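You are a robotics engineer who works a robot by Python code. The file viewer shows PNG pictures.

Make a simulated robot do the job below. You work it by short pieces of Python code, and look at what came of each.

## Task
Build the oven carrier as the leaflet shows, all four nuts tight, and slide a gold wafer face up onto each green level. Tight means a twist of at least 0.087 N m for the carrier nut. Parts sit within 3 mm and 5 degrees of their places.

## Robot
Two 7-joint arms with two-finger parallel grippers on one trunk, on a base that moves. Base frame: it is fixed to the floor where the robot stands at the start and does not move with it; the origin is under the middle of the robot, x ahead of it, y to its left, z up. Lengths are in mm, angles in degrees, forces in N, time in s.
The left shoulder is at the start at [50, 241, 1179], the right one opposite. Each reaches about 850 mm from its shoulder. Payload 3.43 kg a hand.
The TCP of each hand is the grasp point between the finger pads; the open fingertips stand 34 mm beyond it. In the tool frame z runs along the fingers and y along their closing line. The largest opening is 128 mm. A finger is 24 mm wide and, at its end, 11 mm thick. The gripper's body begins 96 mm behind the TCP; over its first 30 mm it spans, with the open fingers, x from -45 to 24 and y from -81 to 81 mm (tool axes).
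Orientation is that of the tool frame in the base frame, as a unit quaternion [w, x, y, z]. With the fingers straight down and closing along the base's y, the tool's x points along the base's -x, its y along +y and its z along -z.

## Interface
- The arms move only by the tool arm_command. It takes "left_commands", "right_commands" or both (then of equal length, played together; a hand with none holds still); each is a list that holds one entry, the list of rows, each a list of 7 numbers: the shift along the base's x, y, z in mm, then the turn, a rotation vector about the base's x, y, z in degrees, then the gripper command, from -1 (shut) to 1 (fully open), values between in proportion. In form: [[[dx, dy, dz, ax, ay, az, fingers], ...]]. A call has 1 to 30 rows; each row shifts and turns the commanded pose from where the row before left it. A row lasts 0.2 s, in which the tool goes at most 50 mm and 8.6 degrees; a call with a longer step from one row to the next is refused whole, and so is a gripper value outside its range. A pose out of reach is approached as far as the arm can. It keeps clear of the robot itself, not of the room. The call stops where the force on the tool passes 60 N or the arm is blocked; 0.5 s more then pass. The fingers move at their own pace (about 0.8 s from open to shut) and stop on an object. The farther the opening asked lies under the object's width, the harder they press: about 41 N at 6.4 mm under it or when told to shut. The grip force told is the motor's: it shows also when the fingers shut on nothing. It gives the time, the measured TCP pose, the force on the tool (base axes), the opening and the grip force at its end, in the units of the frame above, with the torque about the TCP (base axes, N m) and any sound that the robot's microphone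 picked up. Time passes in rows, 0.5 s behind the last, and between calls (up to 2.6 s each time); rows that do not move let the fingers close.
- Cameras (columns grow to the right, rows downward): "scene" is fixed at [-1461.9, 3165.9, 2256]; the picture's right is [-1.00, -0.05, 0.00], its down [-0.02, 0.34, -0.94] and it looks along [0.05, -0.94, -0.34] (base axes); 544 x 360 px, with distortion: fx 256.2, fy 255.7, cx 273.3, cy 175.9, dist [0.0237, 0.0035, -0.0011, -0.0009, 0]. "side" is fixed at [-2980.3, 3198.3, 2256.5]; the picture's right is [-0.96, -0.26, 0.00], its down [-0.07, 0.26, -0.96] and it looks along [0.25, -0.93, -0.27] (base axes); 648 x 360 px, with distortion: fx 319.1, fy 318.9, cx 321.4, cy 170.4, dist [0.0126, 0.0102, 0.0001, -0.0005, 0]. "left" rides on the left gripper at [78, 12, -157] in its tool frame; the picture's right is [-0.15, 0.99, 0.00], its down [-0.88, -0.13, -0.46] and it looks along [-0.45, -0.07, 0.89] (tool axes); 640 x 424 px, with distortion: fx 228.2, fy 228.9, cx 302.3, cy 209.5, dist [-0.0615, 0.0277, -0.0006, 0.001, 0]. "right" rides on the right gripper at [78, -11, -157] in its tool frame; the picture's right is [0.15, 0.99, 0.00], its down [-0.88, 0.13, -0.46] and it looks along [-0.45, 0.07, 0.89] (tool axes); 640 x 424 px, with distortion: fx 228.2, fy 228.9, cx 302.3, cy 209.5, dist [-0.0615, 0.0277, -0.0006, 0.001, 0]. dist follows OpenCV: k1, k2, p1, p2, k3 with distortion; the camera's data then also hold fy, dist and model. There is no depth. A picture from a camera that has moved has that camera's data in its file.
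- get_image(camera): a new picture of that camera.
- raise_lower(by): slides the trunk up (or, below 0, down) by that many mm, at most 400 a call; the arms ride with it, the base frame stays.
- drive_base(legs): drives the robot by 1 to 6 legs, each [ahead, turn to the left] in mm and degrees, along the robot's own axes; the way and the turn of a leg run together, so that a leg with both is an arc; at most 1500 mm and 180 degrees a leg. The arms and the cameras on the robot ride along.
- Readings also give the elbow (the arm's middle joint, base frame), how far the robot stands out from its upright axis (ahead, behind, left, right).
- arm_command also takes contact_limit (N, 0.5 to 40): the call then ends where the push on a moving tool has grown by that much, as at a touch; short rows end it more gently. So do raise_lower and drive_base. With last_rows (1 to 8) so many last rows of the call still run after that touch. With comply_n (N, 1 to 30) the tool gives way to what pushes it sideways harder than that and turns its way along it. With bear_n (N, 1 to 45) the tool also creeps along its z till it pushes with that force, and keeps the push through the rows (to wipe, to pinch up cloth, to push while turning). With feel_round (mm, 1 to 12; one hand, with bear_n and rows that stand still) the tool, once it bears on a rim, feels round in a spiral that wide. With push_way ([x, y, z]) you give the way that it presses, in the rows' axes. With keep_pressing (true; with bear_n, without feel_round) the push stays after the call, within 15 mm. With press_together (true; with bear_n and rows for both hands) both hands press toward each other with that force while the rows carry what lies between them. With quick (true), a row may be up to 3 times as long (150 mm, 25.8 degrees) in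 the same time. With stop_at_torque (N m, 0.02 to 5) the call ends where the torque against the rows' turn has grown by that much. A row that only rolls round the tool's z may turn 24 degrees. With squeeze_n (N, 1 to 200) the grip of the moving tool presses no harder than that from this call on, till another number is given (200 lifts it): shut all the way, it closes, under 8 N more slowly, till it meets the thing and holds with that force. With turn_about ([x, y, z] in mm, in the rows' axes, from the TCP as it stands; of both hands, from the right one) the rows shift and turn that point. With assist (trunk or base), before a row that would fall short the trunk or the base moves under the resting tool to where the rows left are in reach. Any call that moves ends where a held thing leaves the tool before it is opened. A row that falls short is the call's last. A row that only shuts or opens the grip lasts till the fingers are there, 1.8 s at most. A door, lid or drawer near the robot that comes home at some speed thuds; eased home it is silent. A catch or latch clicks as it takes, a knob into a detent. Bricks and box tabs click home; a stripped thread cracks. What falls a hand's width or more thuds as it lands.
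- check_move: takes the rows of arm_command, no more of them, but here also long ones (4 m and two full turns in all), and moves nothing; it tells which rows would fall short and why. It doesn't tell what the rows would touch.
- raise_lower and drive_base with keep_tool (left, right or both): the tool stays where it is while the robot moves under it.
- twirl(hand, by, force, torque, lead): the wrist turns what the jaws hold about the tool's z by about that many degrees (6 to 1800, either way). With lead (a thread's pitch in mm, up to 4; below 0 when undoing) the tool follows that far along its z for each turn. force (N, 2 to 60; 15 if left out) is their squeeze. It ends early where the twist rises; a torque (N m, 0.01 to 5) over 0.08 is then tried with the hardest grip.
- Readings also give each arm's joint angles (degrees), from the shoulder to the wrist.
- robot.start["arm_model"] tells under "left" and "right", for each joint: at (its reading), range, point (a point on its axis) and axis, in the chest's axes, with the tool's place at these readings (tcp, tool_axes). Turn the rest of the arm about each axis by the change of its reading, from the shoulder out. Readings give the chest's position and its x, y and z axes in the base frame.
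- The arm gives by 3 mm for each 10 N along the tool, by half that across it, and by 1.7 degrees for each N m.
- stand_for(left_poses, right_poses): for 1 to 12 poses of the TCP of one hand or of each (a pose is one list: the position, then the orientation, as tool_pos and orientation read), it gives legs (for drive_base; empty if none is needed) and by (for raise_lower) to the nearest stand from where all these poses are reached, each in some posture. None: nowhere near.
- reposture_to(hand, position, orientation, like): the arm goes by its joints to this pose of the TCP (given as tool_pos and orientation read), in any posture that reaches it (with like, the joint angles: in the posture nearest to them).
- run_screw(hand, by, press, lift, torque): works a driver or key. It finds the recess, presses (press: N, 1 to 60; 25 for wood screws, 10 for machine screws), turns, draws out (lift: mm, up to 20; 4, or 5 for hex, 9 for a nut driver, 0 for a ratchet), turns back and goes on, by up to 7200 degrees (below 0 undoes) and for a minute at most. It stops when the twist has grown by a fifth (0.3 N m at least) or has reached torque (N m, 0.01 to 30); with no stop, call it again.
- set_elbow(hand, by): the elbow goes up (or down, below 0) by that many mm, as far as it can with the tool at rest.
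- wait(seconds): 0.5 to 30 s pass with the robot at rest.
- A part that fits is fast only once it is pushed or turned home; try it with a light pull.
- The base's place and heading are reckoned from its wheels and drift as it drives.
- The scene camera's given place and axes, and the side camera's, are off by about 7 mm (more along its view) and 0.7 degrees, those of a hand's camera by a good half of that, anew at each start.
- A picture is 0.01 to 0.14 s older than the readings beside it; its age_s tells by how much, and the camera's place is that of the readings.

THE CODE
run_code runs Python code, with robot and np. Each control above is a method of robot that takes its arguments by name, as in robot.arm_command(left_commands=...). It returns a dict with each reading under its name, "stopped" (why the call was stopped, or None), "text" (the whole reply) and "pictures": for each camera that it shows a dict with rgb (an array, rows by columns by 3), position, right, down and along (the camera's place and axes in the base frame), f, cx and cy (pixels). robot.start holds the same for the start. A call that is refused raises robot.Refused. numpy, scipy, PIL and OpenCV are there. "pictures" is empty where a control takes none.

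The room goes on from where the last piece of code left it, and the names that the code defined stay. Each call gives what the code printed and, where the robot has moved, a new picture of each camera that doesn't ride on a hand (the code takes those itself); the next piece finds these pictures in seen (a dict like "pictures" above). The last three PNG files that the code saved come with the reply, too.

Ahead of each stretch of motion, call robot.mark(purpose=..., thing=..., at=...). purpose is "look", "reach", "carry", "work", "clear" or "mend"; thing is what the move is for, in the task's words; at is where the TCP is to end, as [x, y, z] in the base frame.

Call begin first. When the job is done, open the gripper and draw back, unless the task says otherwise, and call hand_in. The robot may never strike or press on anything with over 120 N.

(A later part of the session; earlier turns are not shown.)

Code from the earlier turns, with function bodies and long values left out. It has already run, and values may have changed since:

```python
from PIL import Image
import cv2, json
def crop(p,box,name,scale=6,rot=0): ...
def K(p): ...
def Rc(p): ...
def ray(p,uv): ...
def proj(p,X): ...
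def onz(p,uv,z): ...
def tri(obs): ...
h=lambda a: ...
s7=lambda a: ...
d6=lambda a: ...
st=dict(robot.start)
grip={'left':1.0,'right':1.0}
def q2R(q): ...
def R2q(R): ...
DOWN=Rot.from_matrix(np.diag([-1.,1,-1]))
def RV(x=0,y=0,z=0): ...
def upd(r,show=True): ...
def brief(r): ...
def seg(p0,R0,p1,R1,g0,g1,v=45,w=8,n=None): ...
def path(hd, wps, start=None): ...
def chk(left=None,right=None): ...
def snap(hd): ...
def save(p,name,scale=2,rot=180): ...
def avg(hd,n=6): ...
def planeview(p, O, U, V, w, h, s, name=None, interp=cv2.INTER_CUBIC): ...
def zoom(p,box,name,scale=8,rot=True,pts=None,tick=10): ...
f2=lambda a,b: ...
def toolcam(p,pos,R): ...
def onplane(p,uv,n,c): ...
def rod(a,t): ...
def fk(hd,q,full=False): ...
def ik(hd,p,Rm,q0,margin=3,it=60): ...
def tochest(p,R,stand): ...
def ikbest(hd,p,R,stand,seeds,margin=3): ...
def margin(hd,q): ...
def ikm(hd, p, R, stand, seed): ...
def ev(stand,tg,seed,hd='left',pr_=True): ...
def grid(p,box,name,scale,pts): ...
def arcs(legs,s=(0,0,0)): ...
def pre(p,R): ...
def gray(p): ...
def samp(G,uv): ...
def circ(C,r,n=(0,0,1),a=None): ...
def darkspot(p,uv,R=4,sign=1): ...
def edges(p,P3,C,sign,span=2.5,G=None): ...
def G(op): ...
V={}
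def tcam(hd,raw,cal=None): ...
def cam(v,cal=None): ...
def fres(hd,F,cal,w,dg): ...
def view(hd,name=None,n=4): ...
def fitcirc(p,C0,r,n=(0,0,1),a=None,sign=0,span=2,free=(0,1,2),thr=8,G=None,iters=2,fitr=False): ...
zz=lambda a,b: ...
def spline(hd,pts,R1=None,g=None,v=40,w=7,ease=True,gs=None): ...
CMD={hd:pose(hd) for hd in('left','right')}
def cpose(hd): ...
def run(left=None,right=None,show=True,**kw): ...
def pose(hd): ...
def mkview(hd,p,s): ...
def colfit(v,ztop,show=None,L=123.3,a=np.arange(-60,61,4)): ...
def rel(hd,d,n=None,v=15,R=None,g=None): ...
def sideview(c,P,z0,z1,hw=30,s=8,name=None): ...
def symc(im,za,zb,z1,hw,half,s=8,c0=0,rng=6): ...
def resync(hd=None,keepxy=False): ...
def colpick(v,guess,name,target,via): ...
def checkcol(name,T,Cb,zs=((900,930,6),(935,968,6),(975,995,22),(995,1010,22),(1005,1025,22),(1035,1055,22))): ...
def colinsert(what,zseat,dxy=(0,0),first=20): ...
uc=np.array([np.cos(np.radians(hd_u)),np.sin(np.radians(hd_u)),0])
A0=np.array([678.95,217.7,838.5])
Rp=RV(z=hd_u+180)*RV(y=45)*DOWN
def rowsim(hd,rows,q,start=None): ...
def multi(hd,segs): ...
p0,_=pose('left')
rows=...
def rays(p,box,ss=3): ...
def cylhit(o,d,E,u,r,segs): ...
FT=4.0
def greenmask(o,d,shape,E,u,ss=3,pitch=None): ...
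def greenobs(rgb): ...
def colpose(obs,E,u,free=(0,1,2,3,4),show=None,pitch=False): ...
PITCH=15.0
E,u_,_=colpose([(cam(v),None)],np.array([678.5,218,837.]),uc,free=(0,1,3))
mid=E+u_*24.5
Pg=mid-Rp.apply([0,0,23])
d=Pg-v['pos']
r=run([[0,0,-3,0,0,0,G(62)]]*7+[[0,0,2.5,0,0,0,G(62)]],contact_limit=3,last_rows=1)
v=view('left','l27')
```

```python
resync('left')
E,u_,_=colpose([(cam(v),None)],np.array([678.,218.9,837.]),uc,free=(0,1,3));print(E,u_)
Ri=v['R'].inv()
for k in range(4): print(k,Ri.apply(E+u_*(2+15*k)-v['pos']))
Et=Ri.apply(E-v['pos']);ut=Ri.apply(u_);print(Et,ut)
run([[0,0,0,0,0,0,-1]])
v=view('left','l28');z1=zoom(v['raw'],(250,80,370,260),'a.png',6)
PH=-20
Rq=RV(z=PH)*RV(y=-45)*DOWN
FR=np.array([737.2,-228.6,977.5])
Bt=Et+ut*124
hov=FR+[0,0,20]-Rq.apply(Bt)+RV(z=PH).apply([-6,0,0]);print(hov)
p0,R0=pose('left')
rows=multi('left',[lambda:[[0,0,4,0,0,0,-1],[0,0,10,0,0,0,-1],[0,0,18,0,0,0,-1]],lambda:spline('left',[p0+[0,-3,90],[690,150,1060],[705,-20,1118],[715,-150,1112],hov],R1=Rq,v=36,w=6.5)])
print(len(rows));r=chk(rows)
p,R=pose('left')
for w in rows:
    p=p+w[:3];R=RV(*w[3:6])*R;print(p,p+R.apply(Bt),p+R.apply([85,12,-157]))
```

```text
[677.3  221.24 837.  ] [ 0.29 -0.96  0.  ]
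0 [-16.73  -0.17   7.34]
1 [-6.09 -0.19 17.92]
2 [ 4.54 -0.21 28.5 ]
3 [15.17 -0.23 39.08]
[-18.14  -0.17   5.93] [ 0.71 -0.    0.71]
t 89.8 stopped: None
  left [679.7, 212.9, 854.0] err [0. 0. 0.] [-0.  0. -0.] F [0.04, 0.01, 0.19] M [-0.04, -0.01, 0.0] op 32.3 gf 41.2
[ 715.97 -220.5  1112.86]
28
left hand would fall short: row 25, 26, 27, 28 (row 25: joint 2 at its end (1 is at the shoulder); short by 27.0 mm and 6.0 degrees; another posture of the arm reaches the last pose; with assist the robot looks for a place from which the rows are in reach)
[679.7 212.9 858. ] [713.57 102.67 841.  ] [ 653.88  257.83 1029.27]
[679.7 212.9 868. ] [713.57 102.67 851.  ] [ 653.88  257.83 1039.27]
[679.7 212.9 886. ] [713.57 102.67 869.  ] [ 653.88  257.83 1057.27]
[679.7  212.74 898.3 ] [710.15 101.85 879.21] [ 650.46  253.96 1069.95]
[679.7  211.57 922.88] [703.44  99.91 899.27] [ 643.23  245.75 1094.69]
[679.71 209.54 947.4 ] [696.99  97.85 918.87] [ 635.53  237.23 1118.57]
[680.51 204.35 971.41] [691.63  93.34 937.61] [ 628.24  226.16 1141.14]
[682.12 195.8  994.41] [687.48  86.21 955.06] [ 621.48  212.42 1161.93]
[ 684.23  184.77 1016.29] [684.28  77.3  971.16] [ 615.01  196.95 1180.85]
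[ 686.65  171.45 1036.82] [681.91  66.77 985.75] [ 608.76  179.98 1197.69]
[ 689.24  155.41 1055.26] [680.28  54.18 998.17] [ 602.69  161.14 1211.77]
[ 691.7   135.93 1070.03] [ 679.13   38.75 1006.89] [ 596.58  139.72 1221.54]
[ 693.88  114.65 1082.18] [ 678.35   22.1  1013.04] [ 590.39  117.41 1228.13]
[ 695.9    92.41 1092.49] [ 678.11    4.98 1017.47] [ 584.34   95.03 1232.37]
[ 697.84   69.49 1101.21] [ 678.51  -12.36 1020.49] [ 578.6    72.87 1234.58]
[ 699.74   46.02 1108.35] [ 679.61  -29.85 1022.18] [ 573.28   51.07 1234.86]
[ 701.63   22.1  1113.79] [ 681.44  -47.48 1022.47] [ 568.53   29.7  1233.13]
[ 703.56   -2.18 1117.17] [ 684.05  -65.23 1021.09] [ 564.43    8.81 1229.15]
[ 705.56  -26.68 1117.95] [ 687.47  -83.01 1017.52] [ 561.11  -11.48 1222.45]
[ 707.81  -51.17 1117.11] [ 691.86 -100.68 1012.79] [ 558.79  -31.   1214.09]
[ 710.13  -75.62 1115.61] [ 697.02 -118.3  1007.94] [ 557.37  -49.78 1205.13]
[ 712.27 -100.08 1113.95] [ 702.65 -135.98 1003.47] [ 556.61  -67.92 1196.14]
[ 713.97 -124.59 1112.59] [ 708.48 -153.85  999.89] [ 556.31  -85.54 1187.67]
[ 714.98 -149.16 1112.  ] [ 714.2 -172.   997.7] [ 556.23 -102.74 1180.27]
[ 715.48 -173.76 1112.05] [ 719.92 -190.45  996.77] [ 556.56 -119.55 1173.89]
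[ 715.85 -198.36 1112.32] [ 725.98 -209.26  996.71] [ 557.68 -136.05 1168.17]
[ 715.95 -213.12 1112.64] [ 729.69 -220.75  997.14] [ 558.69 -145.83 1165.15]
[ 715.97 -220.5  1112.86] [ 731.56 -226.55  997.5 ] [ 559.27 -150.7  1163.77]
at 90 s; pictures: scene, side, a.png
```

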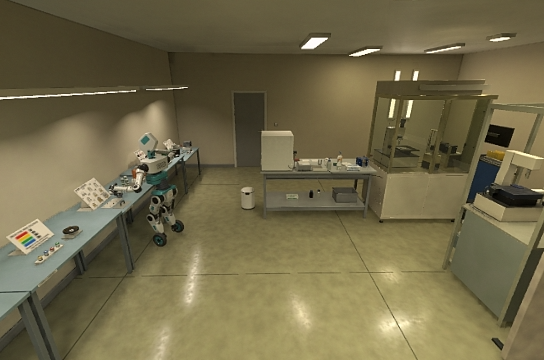

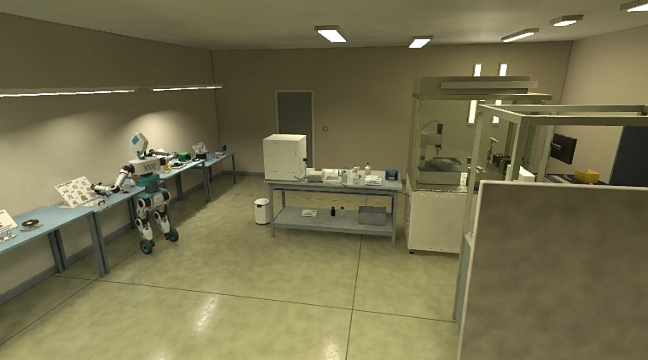

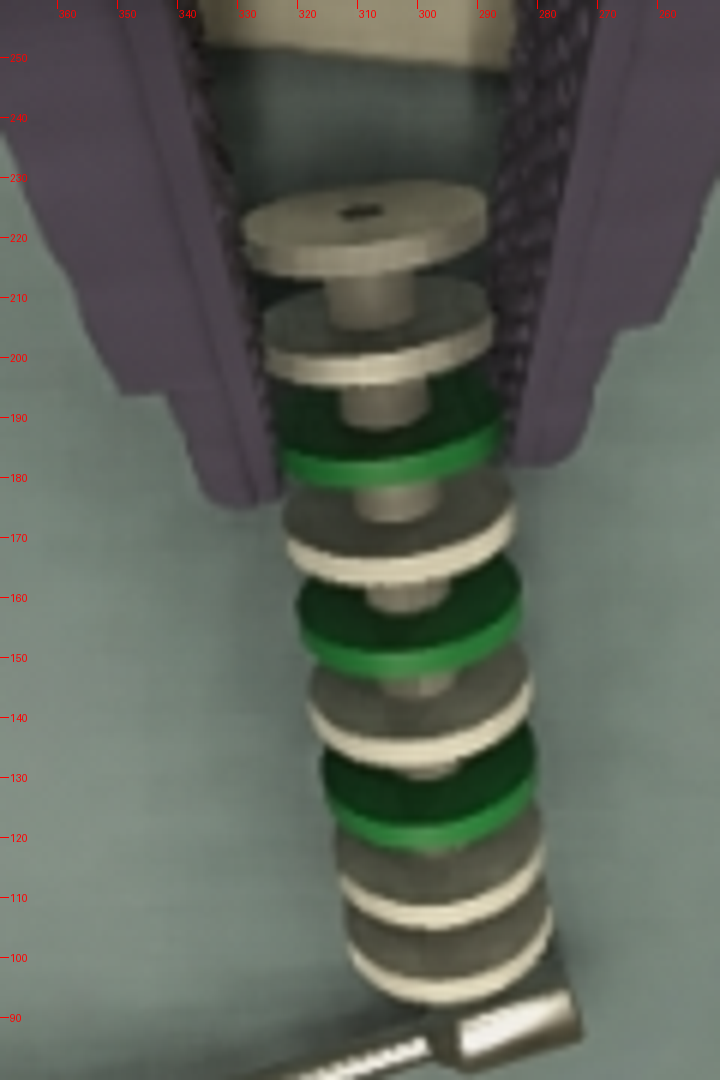

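```python
print(st['left_joint angles'],st['left_elbow'])
def tryrows(hd,rows,extra=[]):
    r=robot.check_move(**{hd+'_commands':[(rows+extra)[:30]]});return r['text']
opts={}
for PH in(-20,-35,-50):
    Rq=RV(z=PH)*RV(y=-45)*DOWN;hov=FR+[0,0,20]-Rq.apply(Bt)+RV(z=PH).apply([-6,0,0])
    for nm,via in(('a',[p0+[0,-3,90],[690,150,1060],[705,-20,1118],[715,-150,1112]]),('b',[p0+[5,-10,70],[740,150,1020],[770,30,1110],[735,-130,1112]]),('c',[p0+[0,-20,60],[680,90,990],[670,0,1090],[700,-130,1112]])):
        rows=multi('left',[lambda:[[0,0,4,0,0,0,-1],[0,0,10,0,0,0,-1],[0,0,18,0,0,0,-1]],lambda:spline('left',via+[hov],R1=Rq,v=38,w=7.2)])
        opts[PH,nm]=rows;print(PH,nm,len(rows),tryrows('left',rows,[[6,0,-155,0,0,0,-1]])[:170])
```

```text
[-44.8, 44.8, 45.8, 109.9, -78.3, 79.1, -74.7] [331.6, 364.7, 1021.9]
-20 a 25 left hand would fall short: row 22, 23, 24, 25, 26 (row 22: joint 2 at its end (1 is at the shoulder); short by 19.0 mm and 5.0 degrees; another posture of the arm reache
-20 b 25 every row is in reach
-20 c 25 left hand would fall short: row 12, 13, 14, 15, 16, 22, 23, 24, 25, 26 (row 12: joint 4 at its end (1 is at the shoulder); short by 17.0 mm and 5.0 degrees; another postu
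-35 a 27 left hand would fall short: row 26, 27, 28 (row 26: joint 1, 2 at its end (1 is at the shoulder); short by 17.0 mm and 4.0 degrees; another posture of the arm reaches the
-35 b 27 left hand would fall short: row 26, 27, 28 (row 26: joint 1, 2 at its end (1 is at the shoulder); short by 16.0 mm and 4.0 degrees; another posture of the arm reaches the
-35 c 27 left hand would fall short: row 13, 14, 15, 16, 17, 18, 19, 25, 26, 27, 28 (row 13: joint 4 at its end (1 is at the shoulder); short by 12.0 mm and 3.0 degrees; another p
-50 a 28 left hand would fall short: row 29 (row 29: joint 1, 2 at its end (1 is at the shoulder); short by 38.0 mm and 0.0 degrees; another posture of the arm reaches the last po
-50 b 28 every row is in reach
-50 c 28 left hand would fall short: row 15, 16, 17, 18, 19, 29 (row 15: joint 4 at its end (1 is at the shoulder); short by 11.0 mm and 4.0 degrees; another posture of the arm re
at 90 s; pictures: scene, side
```

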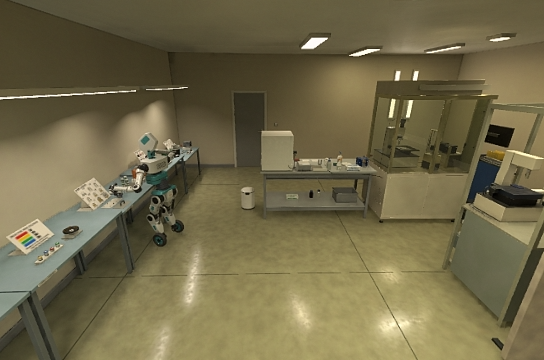

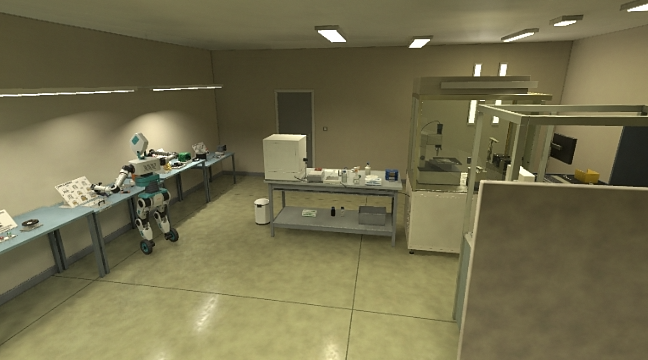

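```python
PH=-20;Rq=RV(z=PH)*RV(y=-45)*DOWN;rows=opts[-20,'b']
p,R=pose('left');lo=[]
for w in rows:
    p=p+w[:3];R=RV(*w[3:6])*R;e=p+R.apply(Bt);ax=R.apply(ut)
    if e[1]<-20: lo.append(e[2]-17.5*np.hypot(ax[0],ax[1]))
print(np.array(lo))
if min(lo)>988:
    robot.mark(purpose='carry',thing='fallen spacer column',at=p.tolist())
    run(rows);print(st['left_joint angles'],[l for l in st['text'].split('\n') if 'reach' in l])
    v=view('left','l29');w=view('right','r29');save(v['raw'],'l.png');zoom(w['raw'],(330,110,500,290),'b.png',5)
```

```text
[1007.89 1007.87 1003.97 1000.51  997.66  995.53  994.22  993.8   994.26  995.56  996.75  997.45]
t 96.2 stopped: None
  left [716.1, -221.1, 1112.1] err [ 0.13 -0.6  -0.76] [-0.16  0.13 -0.03] F [0.2, 0.5, 0.0] M [-0.03, 0.03, 0.0] op 32.3 gf 41.1
[101.6, 17.0, -78.8, 123.1, -117.7, 103.4, -84.5] []
at 96 s; pictures: scene, side, l.png, b.png
```

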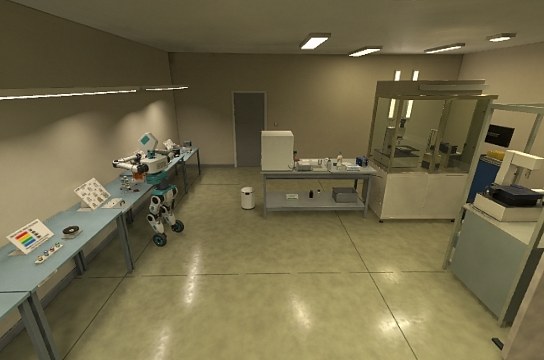

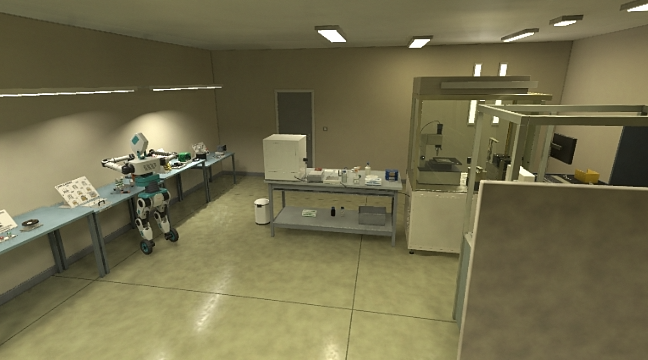

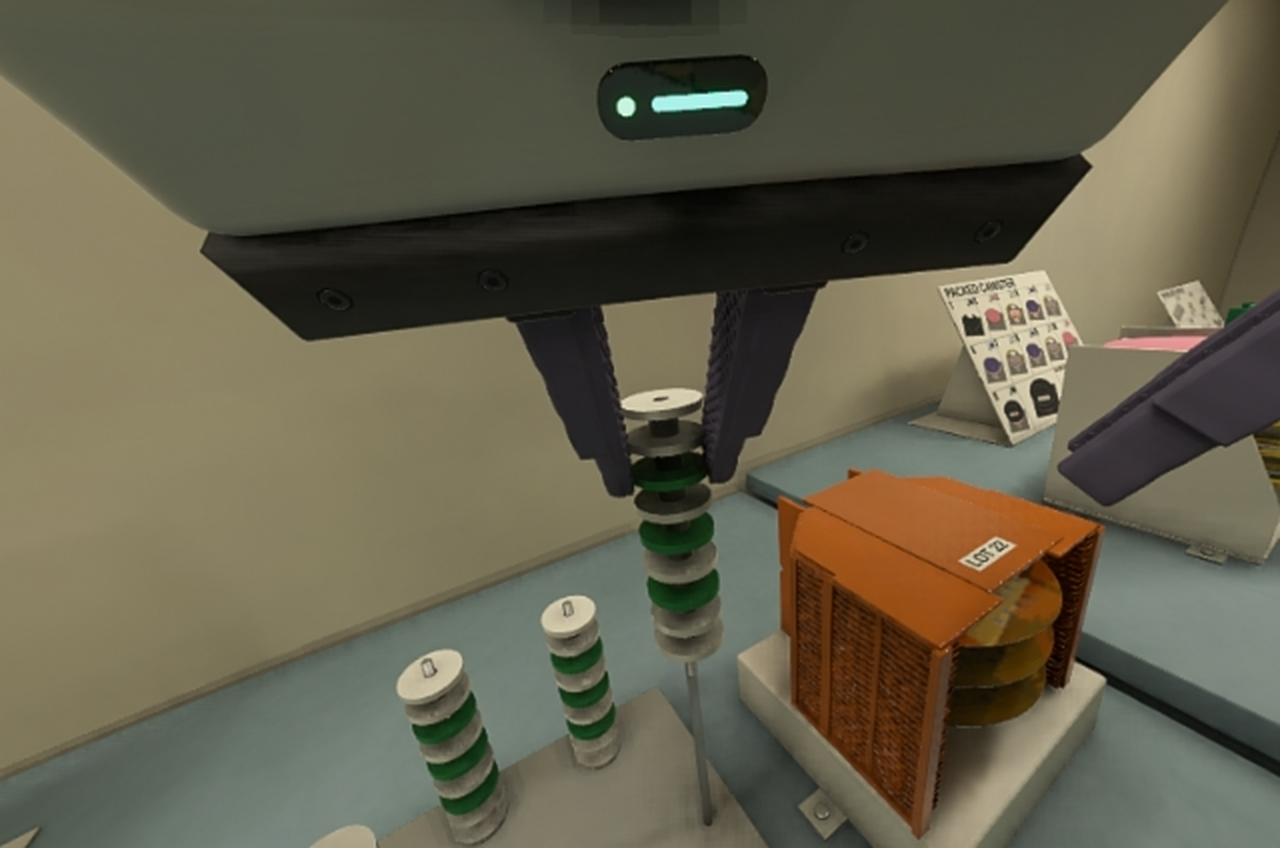

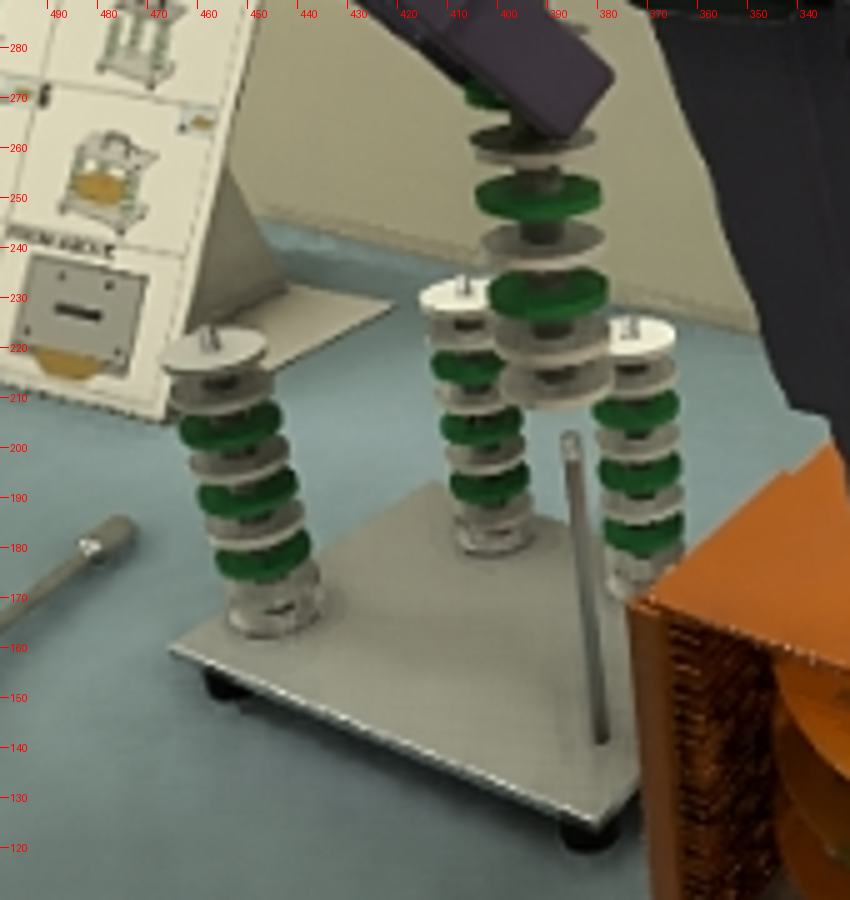

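```python
def twoview(v,w,T,zr=((870,910),(920,955)),zc=((995,1012),(1020,1042),(1050,1072)),z1=1110):
    A=[];b=[];ims=[]
    for c in(cam(v),cam(w)):
        im,U=sideview(c,T,850,z1,s=6);ims.append(im)
        rr=[symc(im,a,b_,z1,30,6,6) for a,b_ in zr];cc=[symc(im,a,b_,z1,30,21,6,rng=8) for a,b_ in zc]
        print(U,'rod',np.array(rr),'col',np.array(cc));A.append(U[:2])
    Image.fromarray(np.hstack(ims)).resize((720*2//3,(z1-850)*4),Image.LANCZOS).save('a.png');return np.array(A)
A=twoview(v,w,FR)
print(colpose([(cam(v),None),(cam(w),None)],v['pos']+v['R'].apply(Et),v['R'].apply(ut)),v['pos']+v['R'].apply(Et))
print(tri([(cam(v),f2(690,668)),(cam(w),((850-571)/5+330-.5,(900-436)/5+110-.5))]))
```

```text
[-0.39 -0.92  0.  ] rod [-3.17  3.33] col [1.   0.83 0.67]
[ 0.71 -0.71  0.  ] rod [0.67 0.33] col [-1.83 -2.17 -2.17]
(array([ 733.05, -225.62, 1120.34]), array([ 0.01, -0.03, -1.  ]), np.float64(15.0)) [ 732.05 -227.06 1120.72]
(array([ 736.74, -227.53,  975.34]), [array([0.6, 2.5]), array([ 0.9, -1.3])])
at 96 s; pictures: a.png
```

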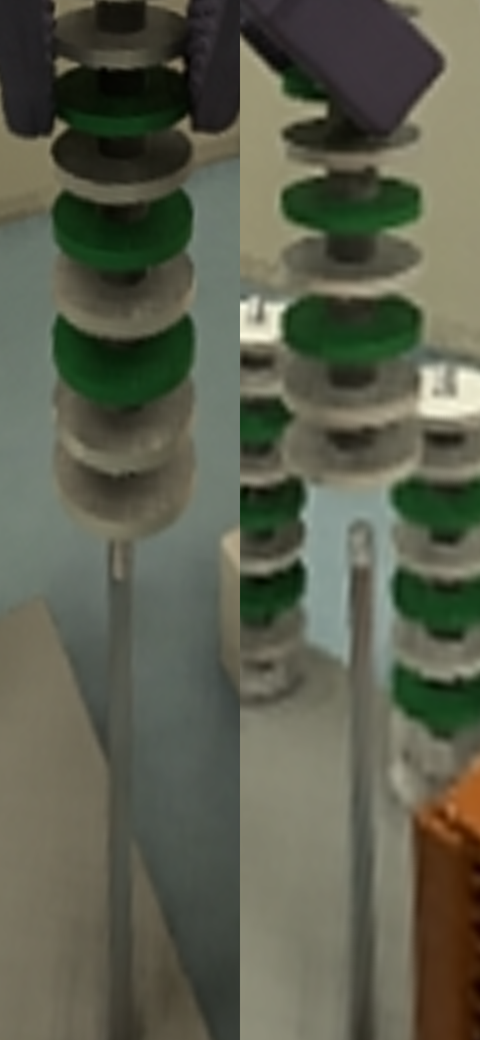

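```python
run(rel('left',[3.0,-0.3,-13.5],n=3))
v=view('left','l30');w=view('right','r30')
A=twoview(v,w,FR,zr=((855,875),(940,958)),zc=((982,998),(1007,1029),(1037,1059)),z1=1090)
im,U=sideview(cam(v),FR,930,1010,s=12,hw=25,name='b.png');im,U=sideview(cam(w),FR,930,1010,s=12,hw=25,name='c.png')
```

```text
t 97.4 stopped: None
  left [718.5, -223.1, 1100.2] err [-0.47 -2.3   0.84] [-0.22  0.14 -0.17] F [1.1, 0.3, -2.0] M [0.02, 0.03, -0.04] op 32.3 gf 41.4
[-0.39 -0.92  0.  ] rod [-2.33  1.83] col [2.17 2.   1.67]
[ 0.71 -0.71  0.  ] rod [0.67 0.5 ] col [ 0.17 -0.    0.17]
at 97 s; pictures: scene, side, a.png, b.png, c.png
```

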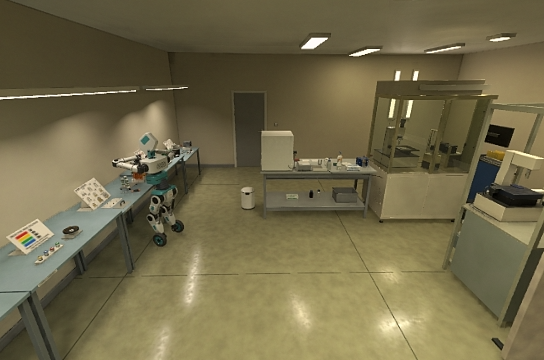

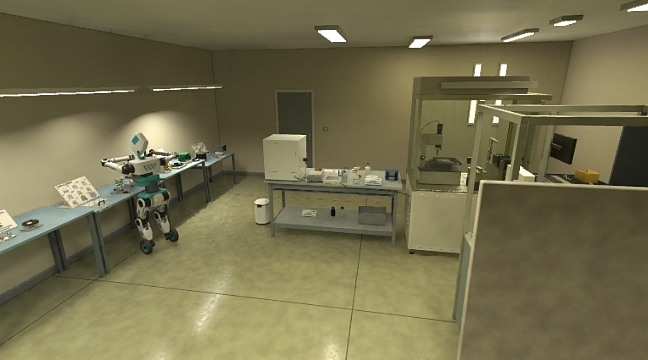

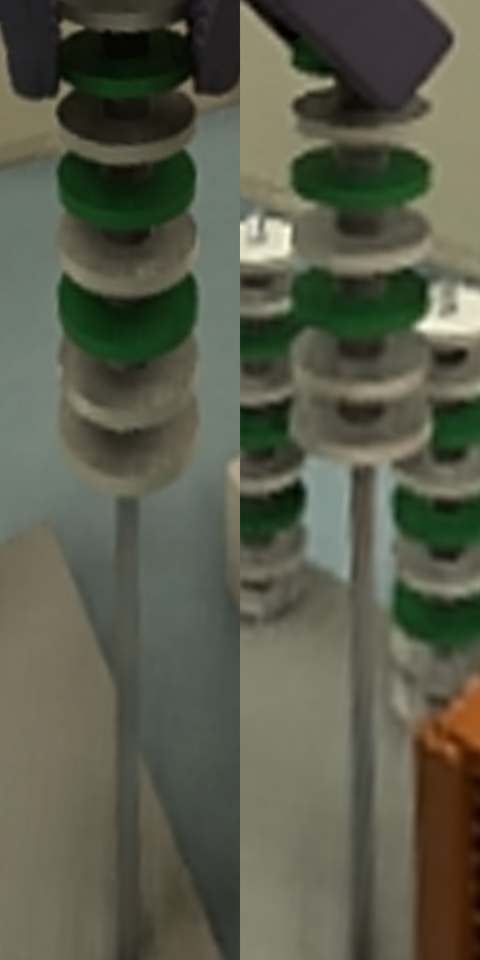

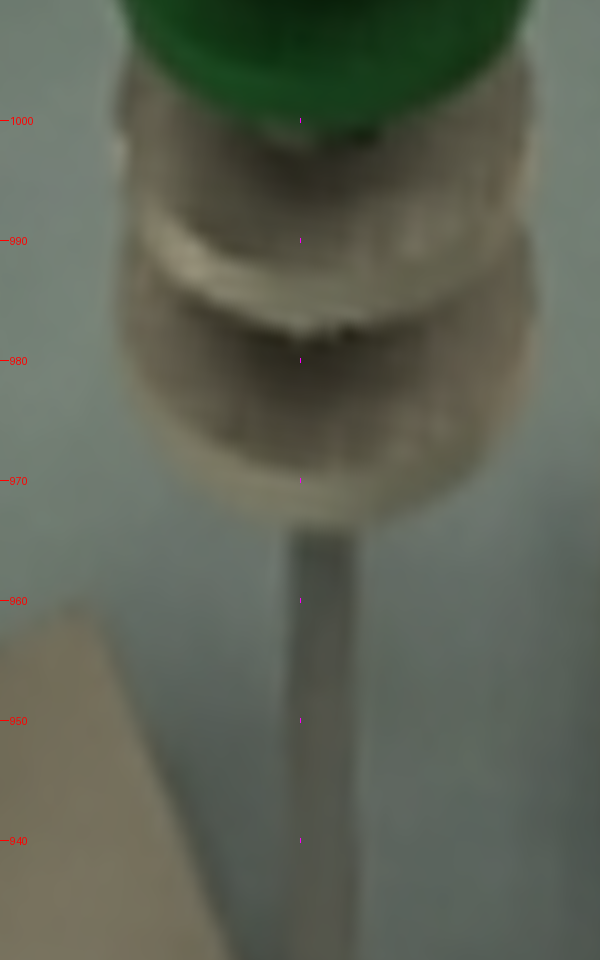

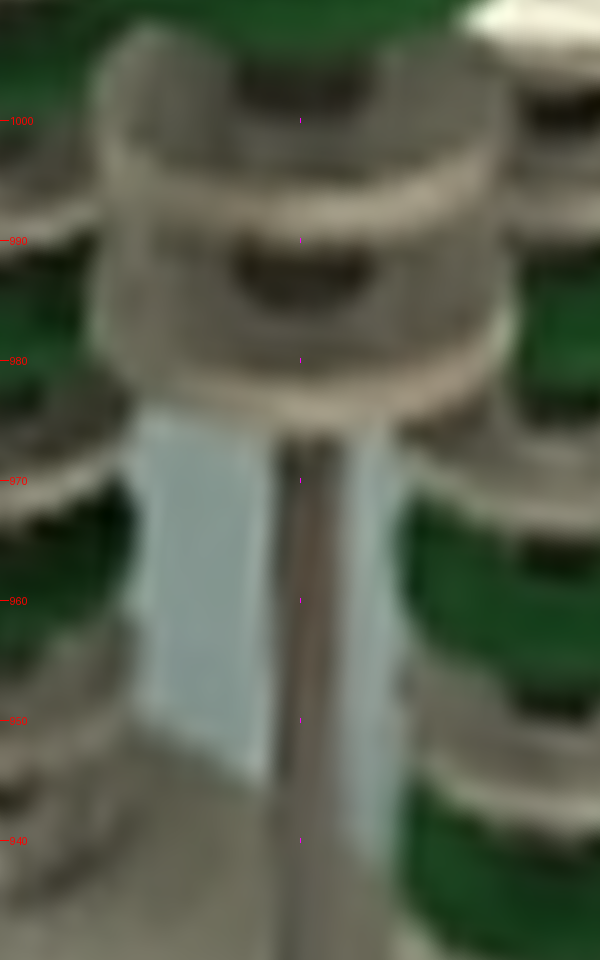

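```python
print(Rq.apply(Bt))
ok=colinsert('front right rod',960.6,(0.6,0.1),22);print(ok,st['left_joint angles'])
if ok:
    robot.mark(purpose='clear',thing='spacer column',at=[680,-205,1030])
    run([[0,0,0,0,0,0,G(56)]])
v=view('left','l31');w=view('right','r31');save(v['raw'],'l.png');zoom(w['raw'],(330,110,500,290),'b.png',5)
```

```text
[  15.59   -6.04 -115.36]
t 99.3 stopped: stopped in row 6 (left hand): the force on the tool changed by as much as was asked; the commanded pose now lies on the row's line, as far along as the tool got
  left [720.7, -221.0, 1086.2] err [ 1.13 -0.3   8.84] [-0.16  0.13 -0.03] F [-1.2, 1.2, 0.5] M [0.02, 0.03, 0.0] op 32.3 gf 40.7
   ["stopped in row 6 (left hand): the force on the tool changed by as much as was asked; the commanded pose now lies on the row's line, as far along as the tool got"]
False [102.3, 17.9, -85.0, 124.1, -119.7, 98.8, -81.7]
at 99 s; pictures: scene, side, l.png, b.png
```

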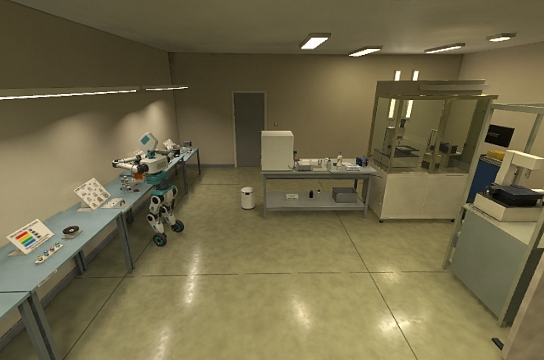

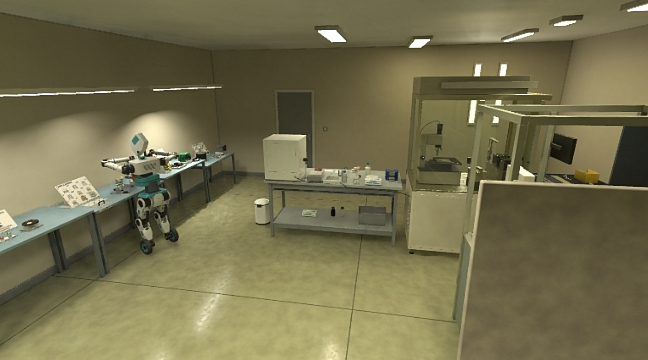

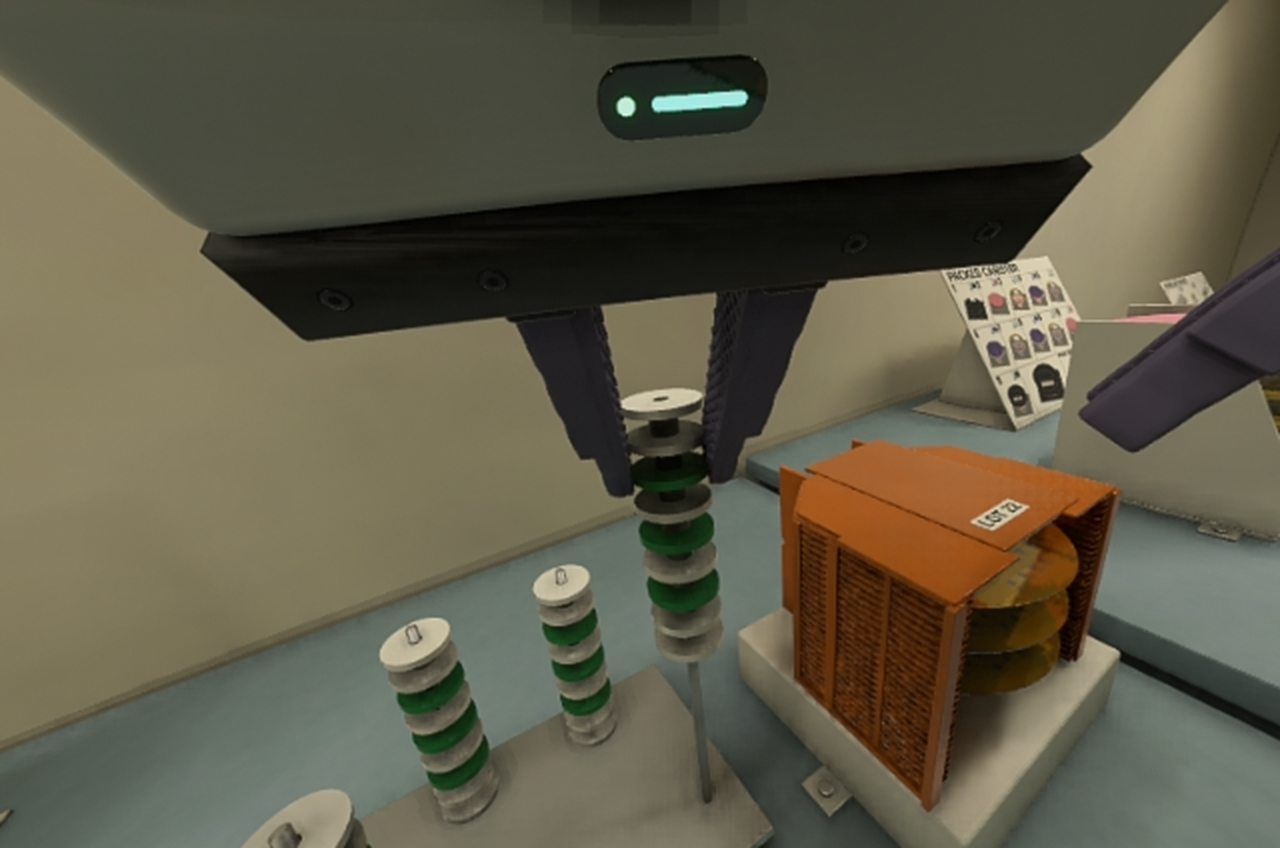

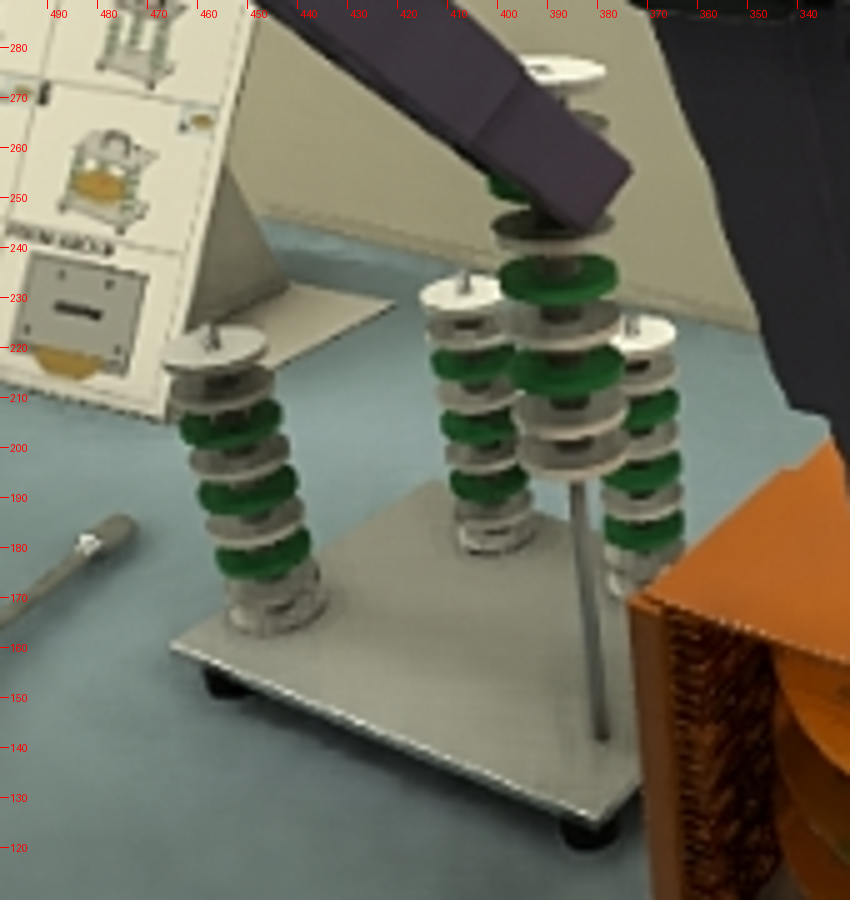

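```python
A=twoview(v,w,FR,zr=((855,875),(930,946)),zc=((969,985),(994,1016),(1024,1046)),z1=1090)
im,U=sideview(cam(v),FR,920,1000,s=12,hw=25,name='b.png');im,U=sideview(cam(w),FR,920,1000,s=12,hw=25,name='c.png')
r=upd(robot.wait(seconds=0.5),False);print(r['left_mean force'],r['left_moment'])
```

```text
[-0.4  -0.92  0.  ] rod [-0.5  -0.67] col [-0.83 -1.   -1.25]
[ 0.71 -0.71  0.  ] rod [0.67 5.92] col [1.   0.83 1.17]
[-0.19, -0.07, 0.56] [0.03, 0.05, 0.01]
at 100 s; pictures: scene, side, a.png, b.png, c.png
```

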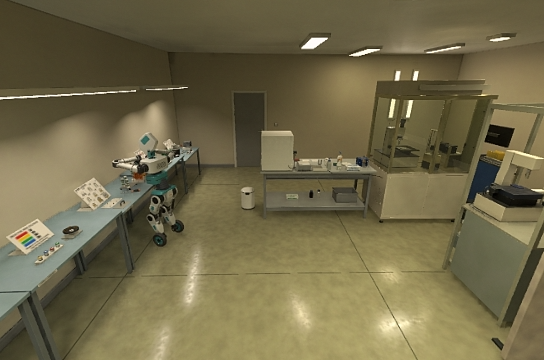

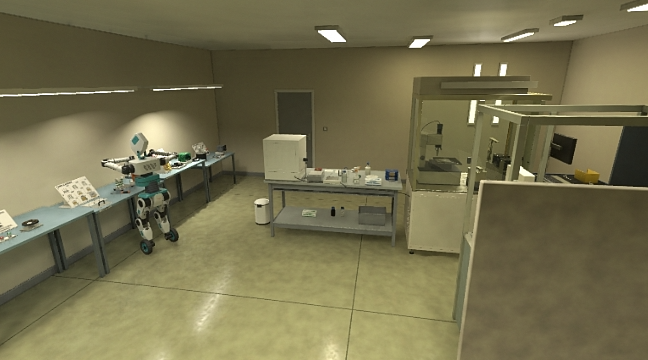

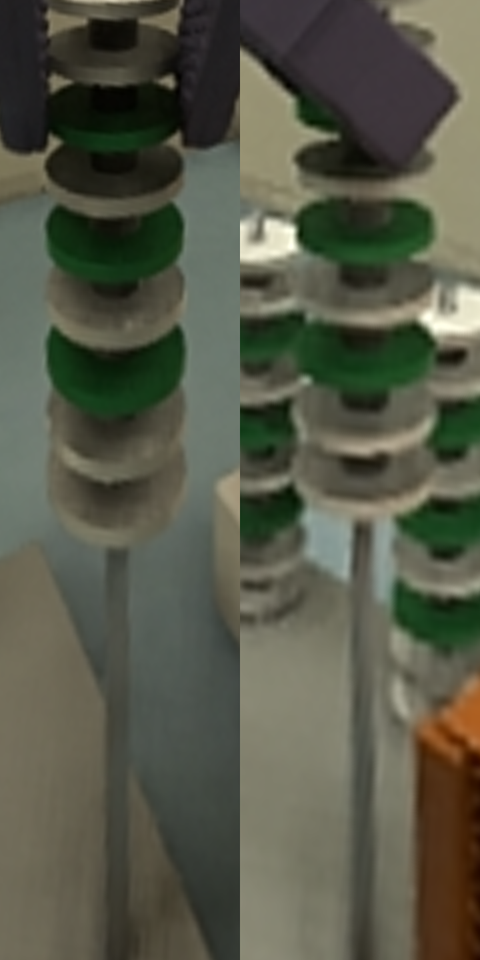

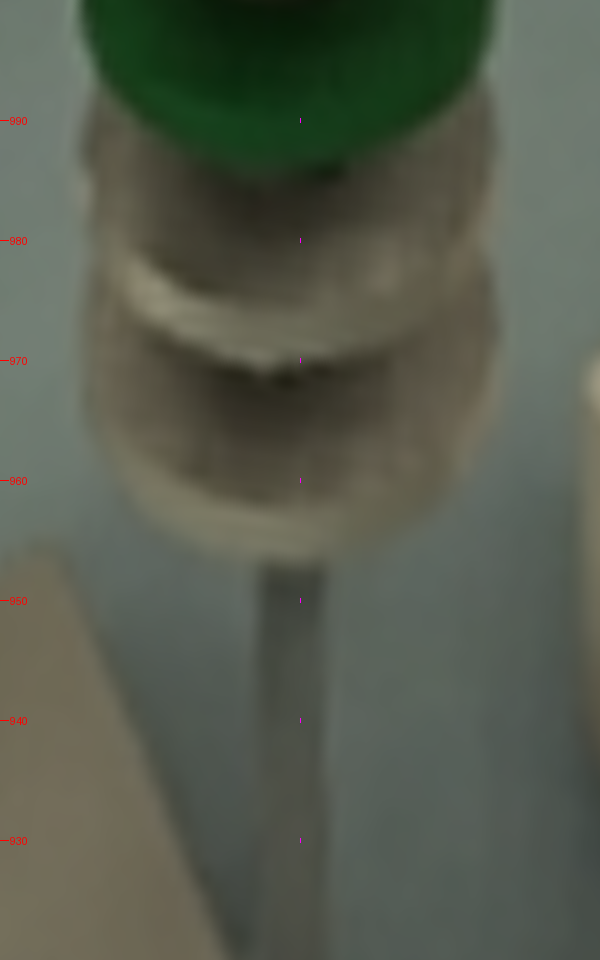

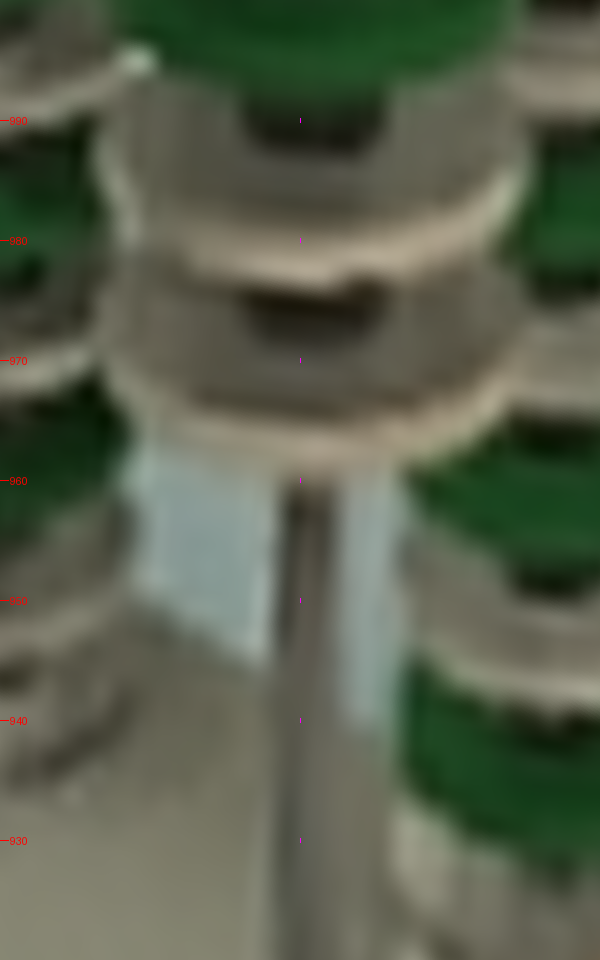

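```python
ok=colinsert('front right rod',960.6,(-0.6,0.0),12);print(ok,st['left_joint angles'])
if ok:
    robot.mark(purpose='clear',thing='spacer column',at=[680,-205,1030])
    run([[0,0,0,0,0,0,G(56)]])
v=view('left','l32');w=view('right','r32');save(v['raw'],'l.png');zoom(w['raw'],(330,110,500,290),'b.png',5)
```

```text
t 101.4 stopped: None
  left [720.1, -221.6, 1072.2] err [ 0.  -0.6 -2. ] [-0.06  0.01 -0.15] F [-1.2, 0.5, -0.1] M [-0.02, 0.01, 0.01] op 32.3 gf 40.5
t 103.8 stopped: None
  left [719.7, -221.3, 966.3] err [-0.4 -0.3 -0.3] [ 0.04 -0.01 -0.1 ] F [-0.6, -0.3, -0.3] M [-0.02, 0.01, 0.0] op 32.3 gf 40.5
t 105.3 stopped: stopped in row 5 (left hand): the force on the tool changed by as much as was asked; the commanded pose now lies on the row's line, as far along as the tool got
  left [719.5, -221.9, 962.5] err [-0.2 -0.6  5.2] [-0.06 -0.1   0.11] F [-1.9, 0.7, 1.0] M [0.04, -0.13, 0.04] op 32.3 gf 40.8
   ["stopped in row 5 (left hand): the force on the tool changed by as much as was asked; the commanded pose now lies on the row's line, as far along as the tool got"]
True [90.9, 16.3, -101.1, 125.2, -138.9, 93.3, -73.0]
t 106.0 stopped: None
  left [721.0, -220.9, 961.8] err [ 1.5  1.  -0.7] [0. 0. 0.] F [-1.15, 0.12, -0.16] M [0.01, 0.0, 0.04] op 56.1 gf 0.1
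at 106 s; pictures: scene, side, l.png, b.png
```

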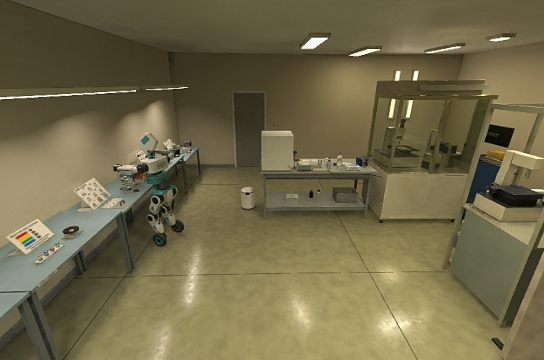

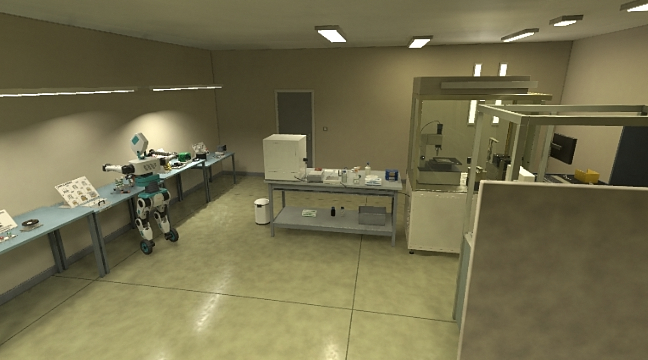

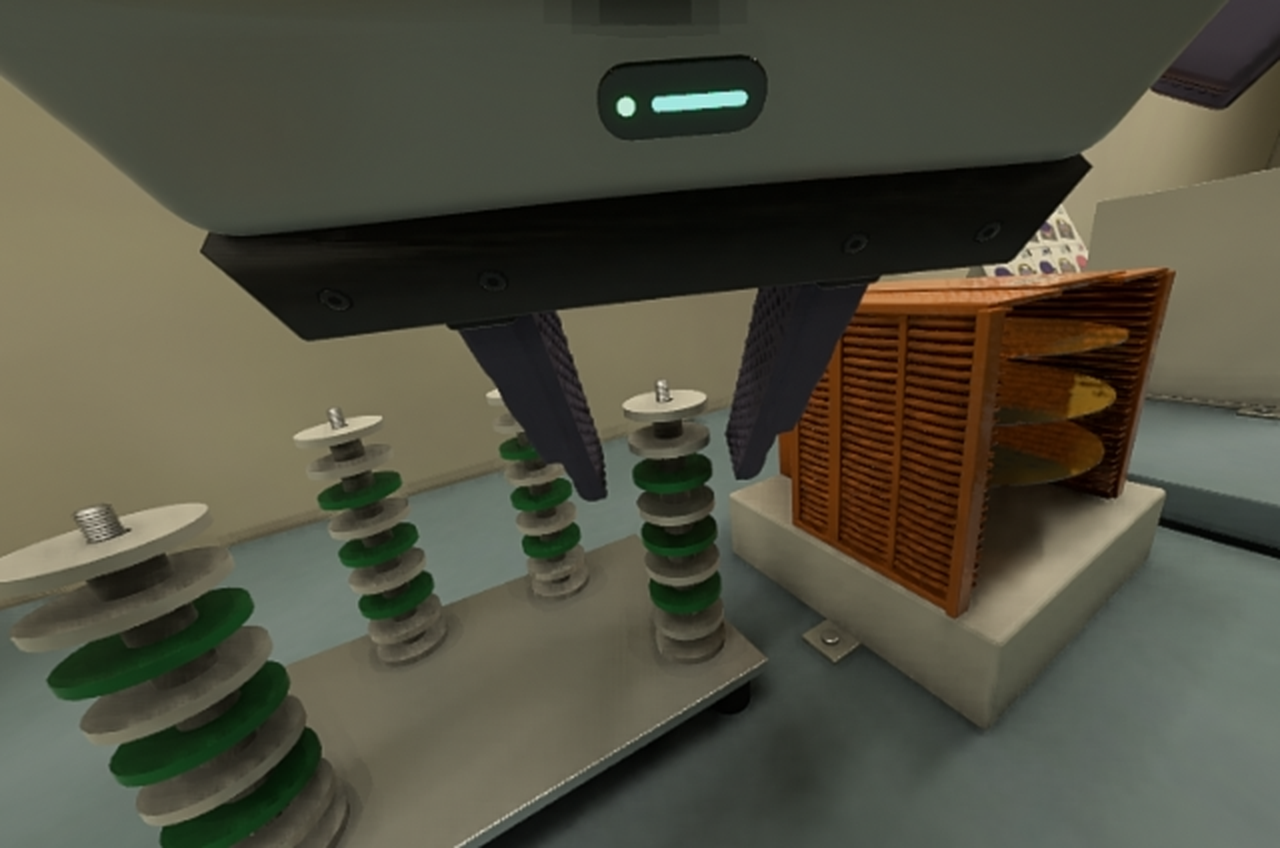

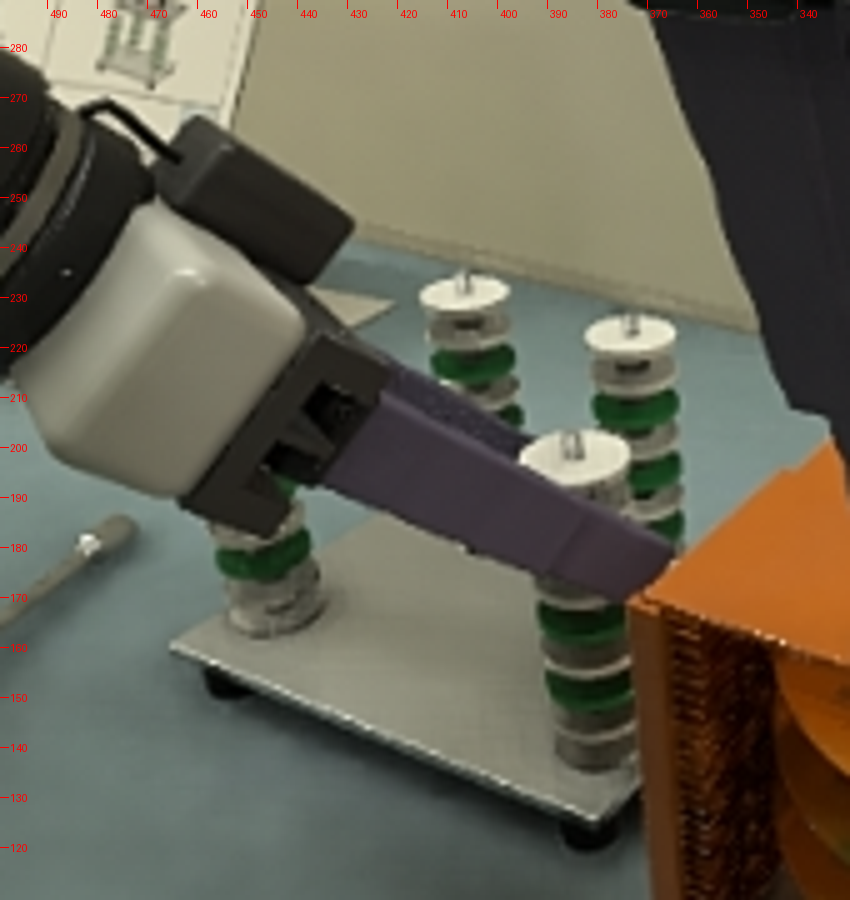

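```python
c8=cam(V['l8'])
planeview(c8,[400,560,824],[1,0,0],[0,-1,0],220,290,4,'a.png')
z1=zoom(V['l8']['raw'],(375,170,465,275),'b.png',9)
z2=zoom(V['l2']['raw'],(360,150,445,260),'c.png',9)
```

```text
at 106 s; pictures: a.png, b.png, c.png
```

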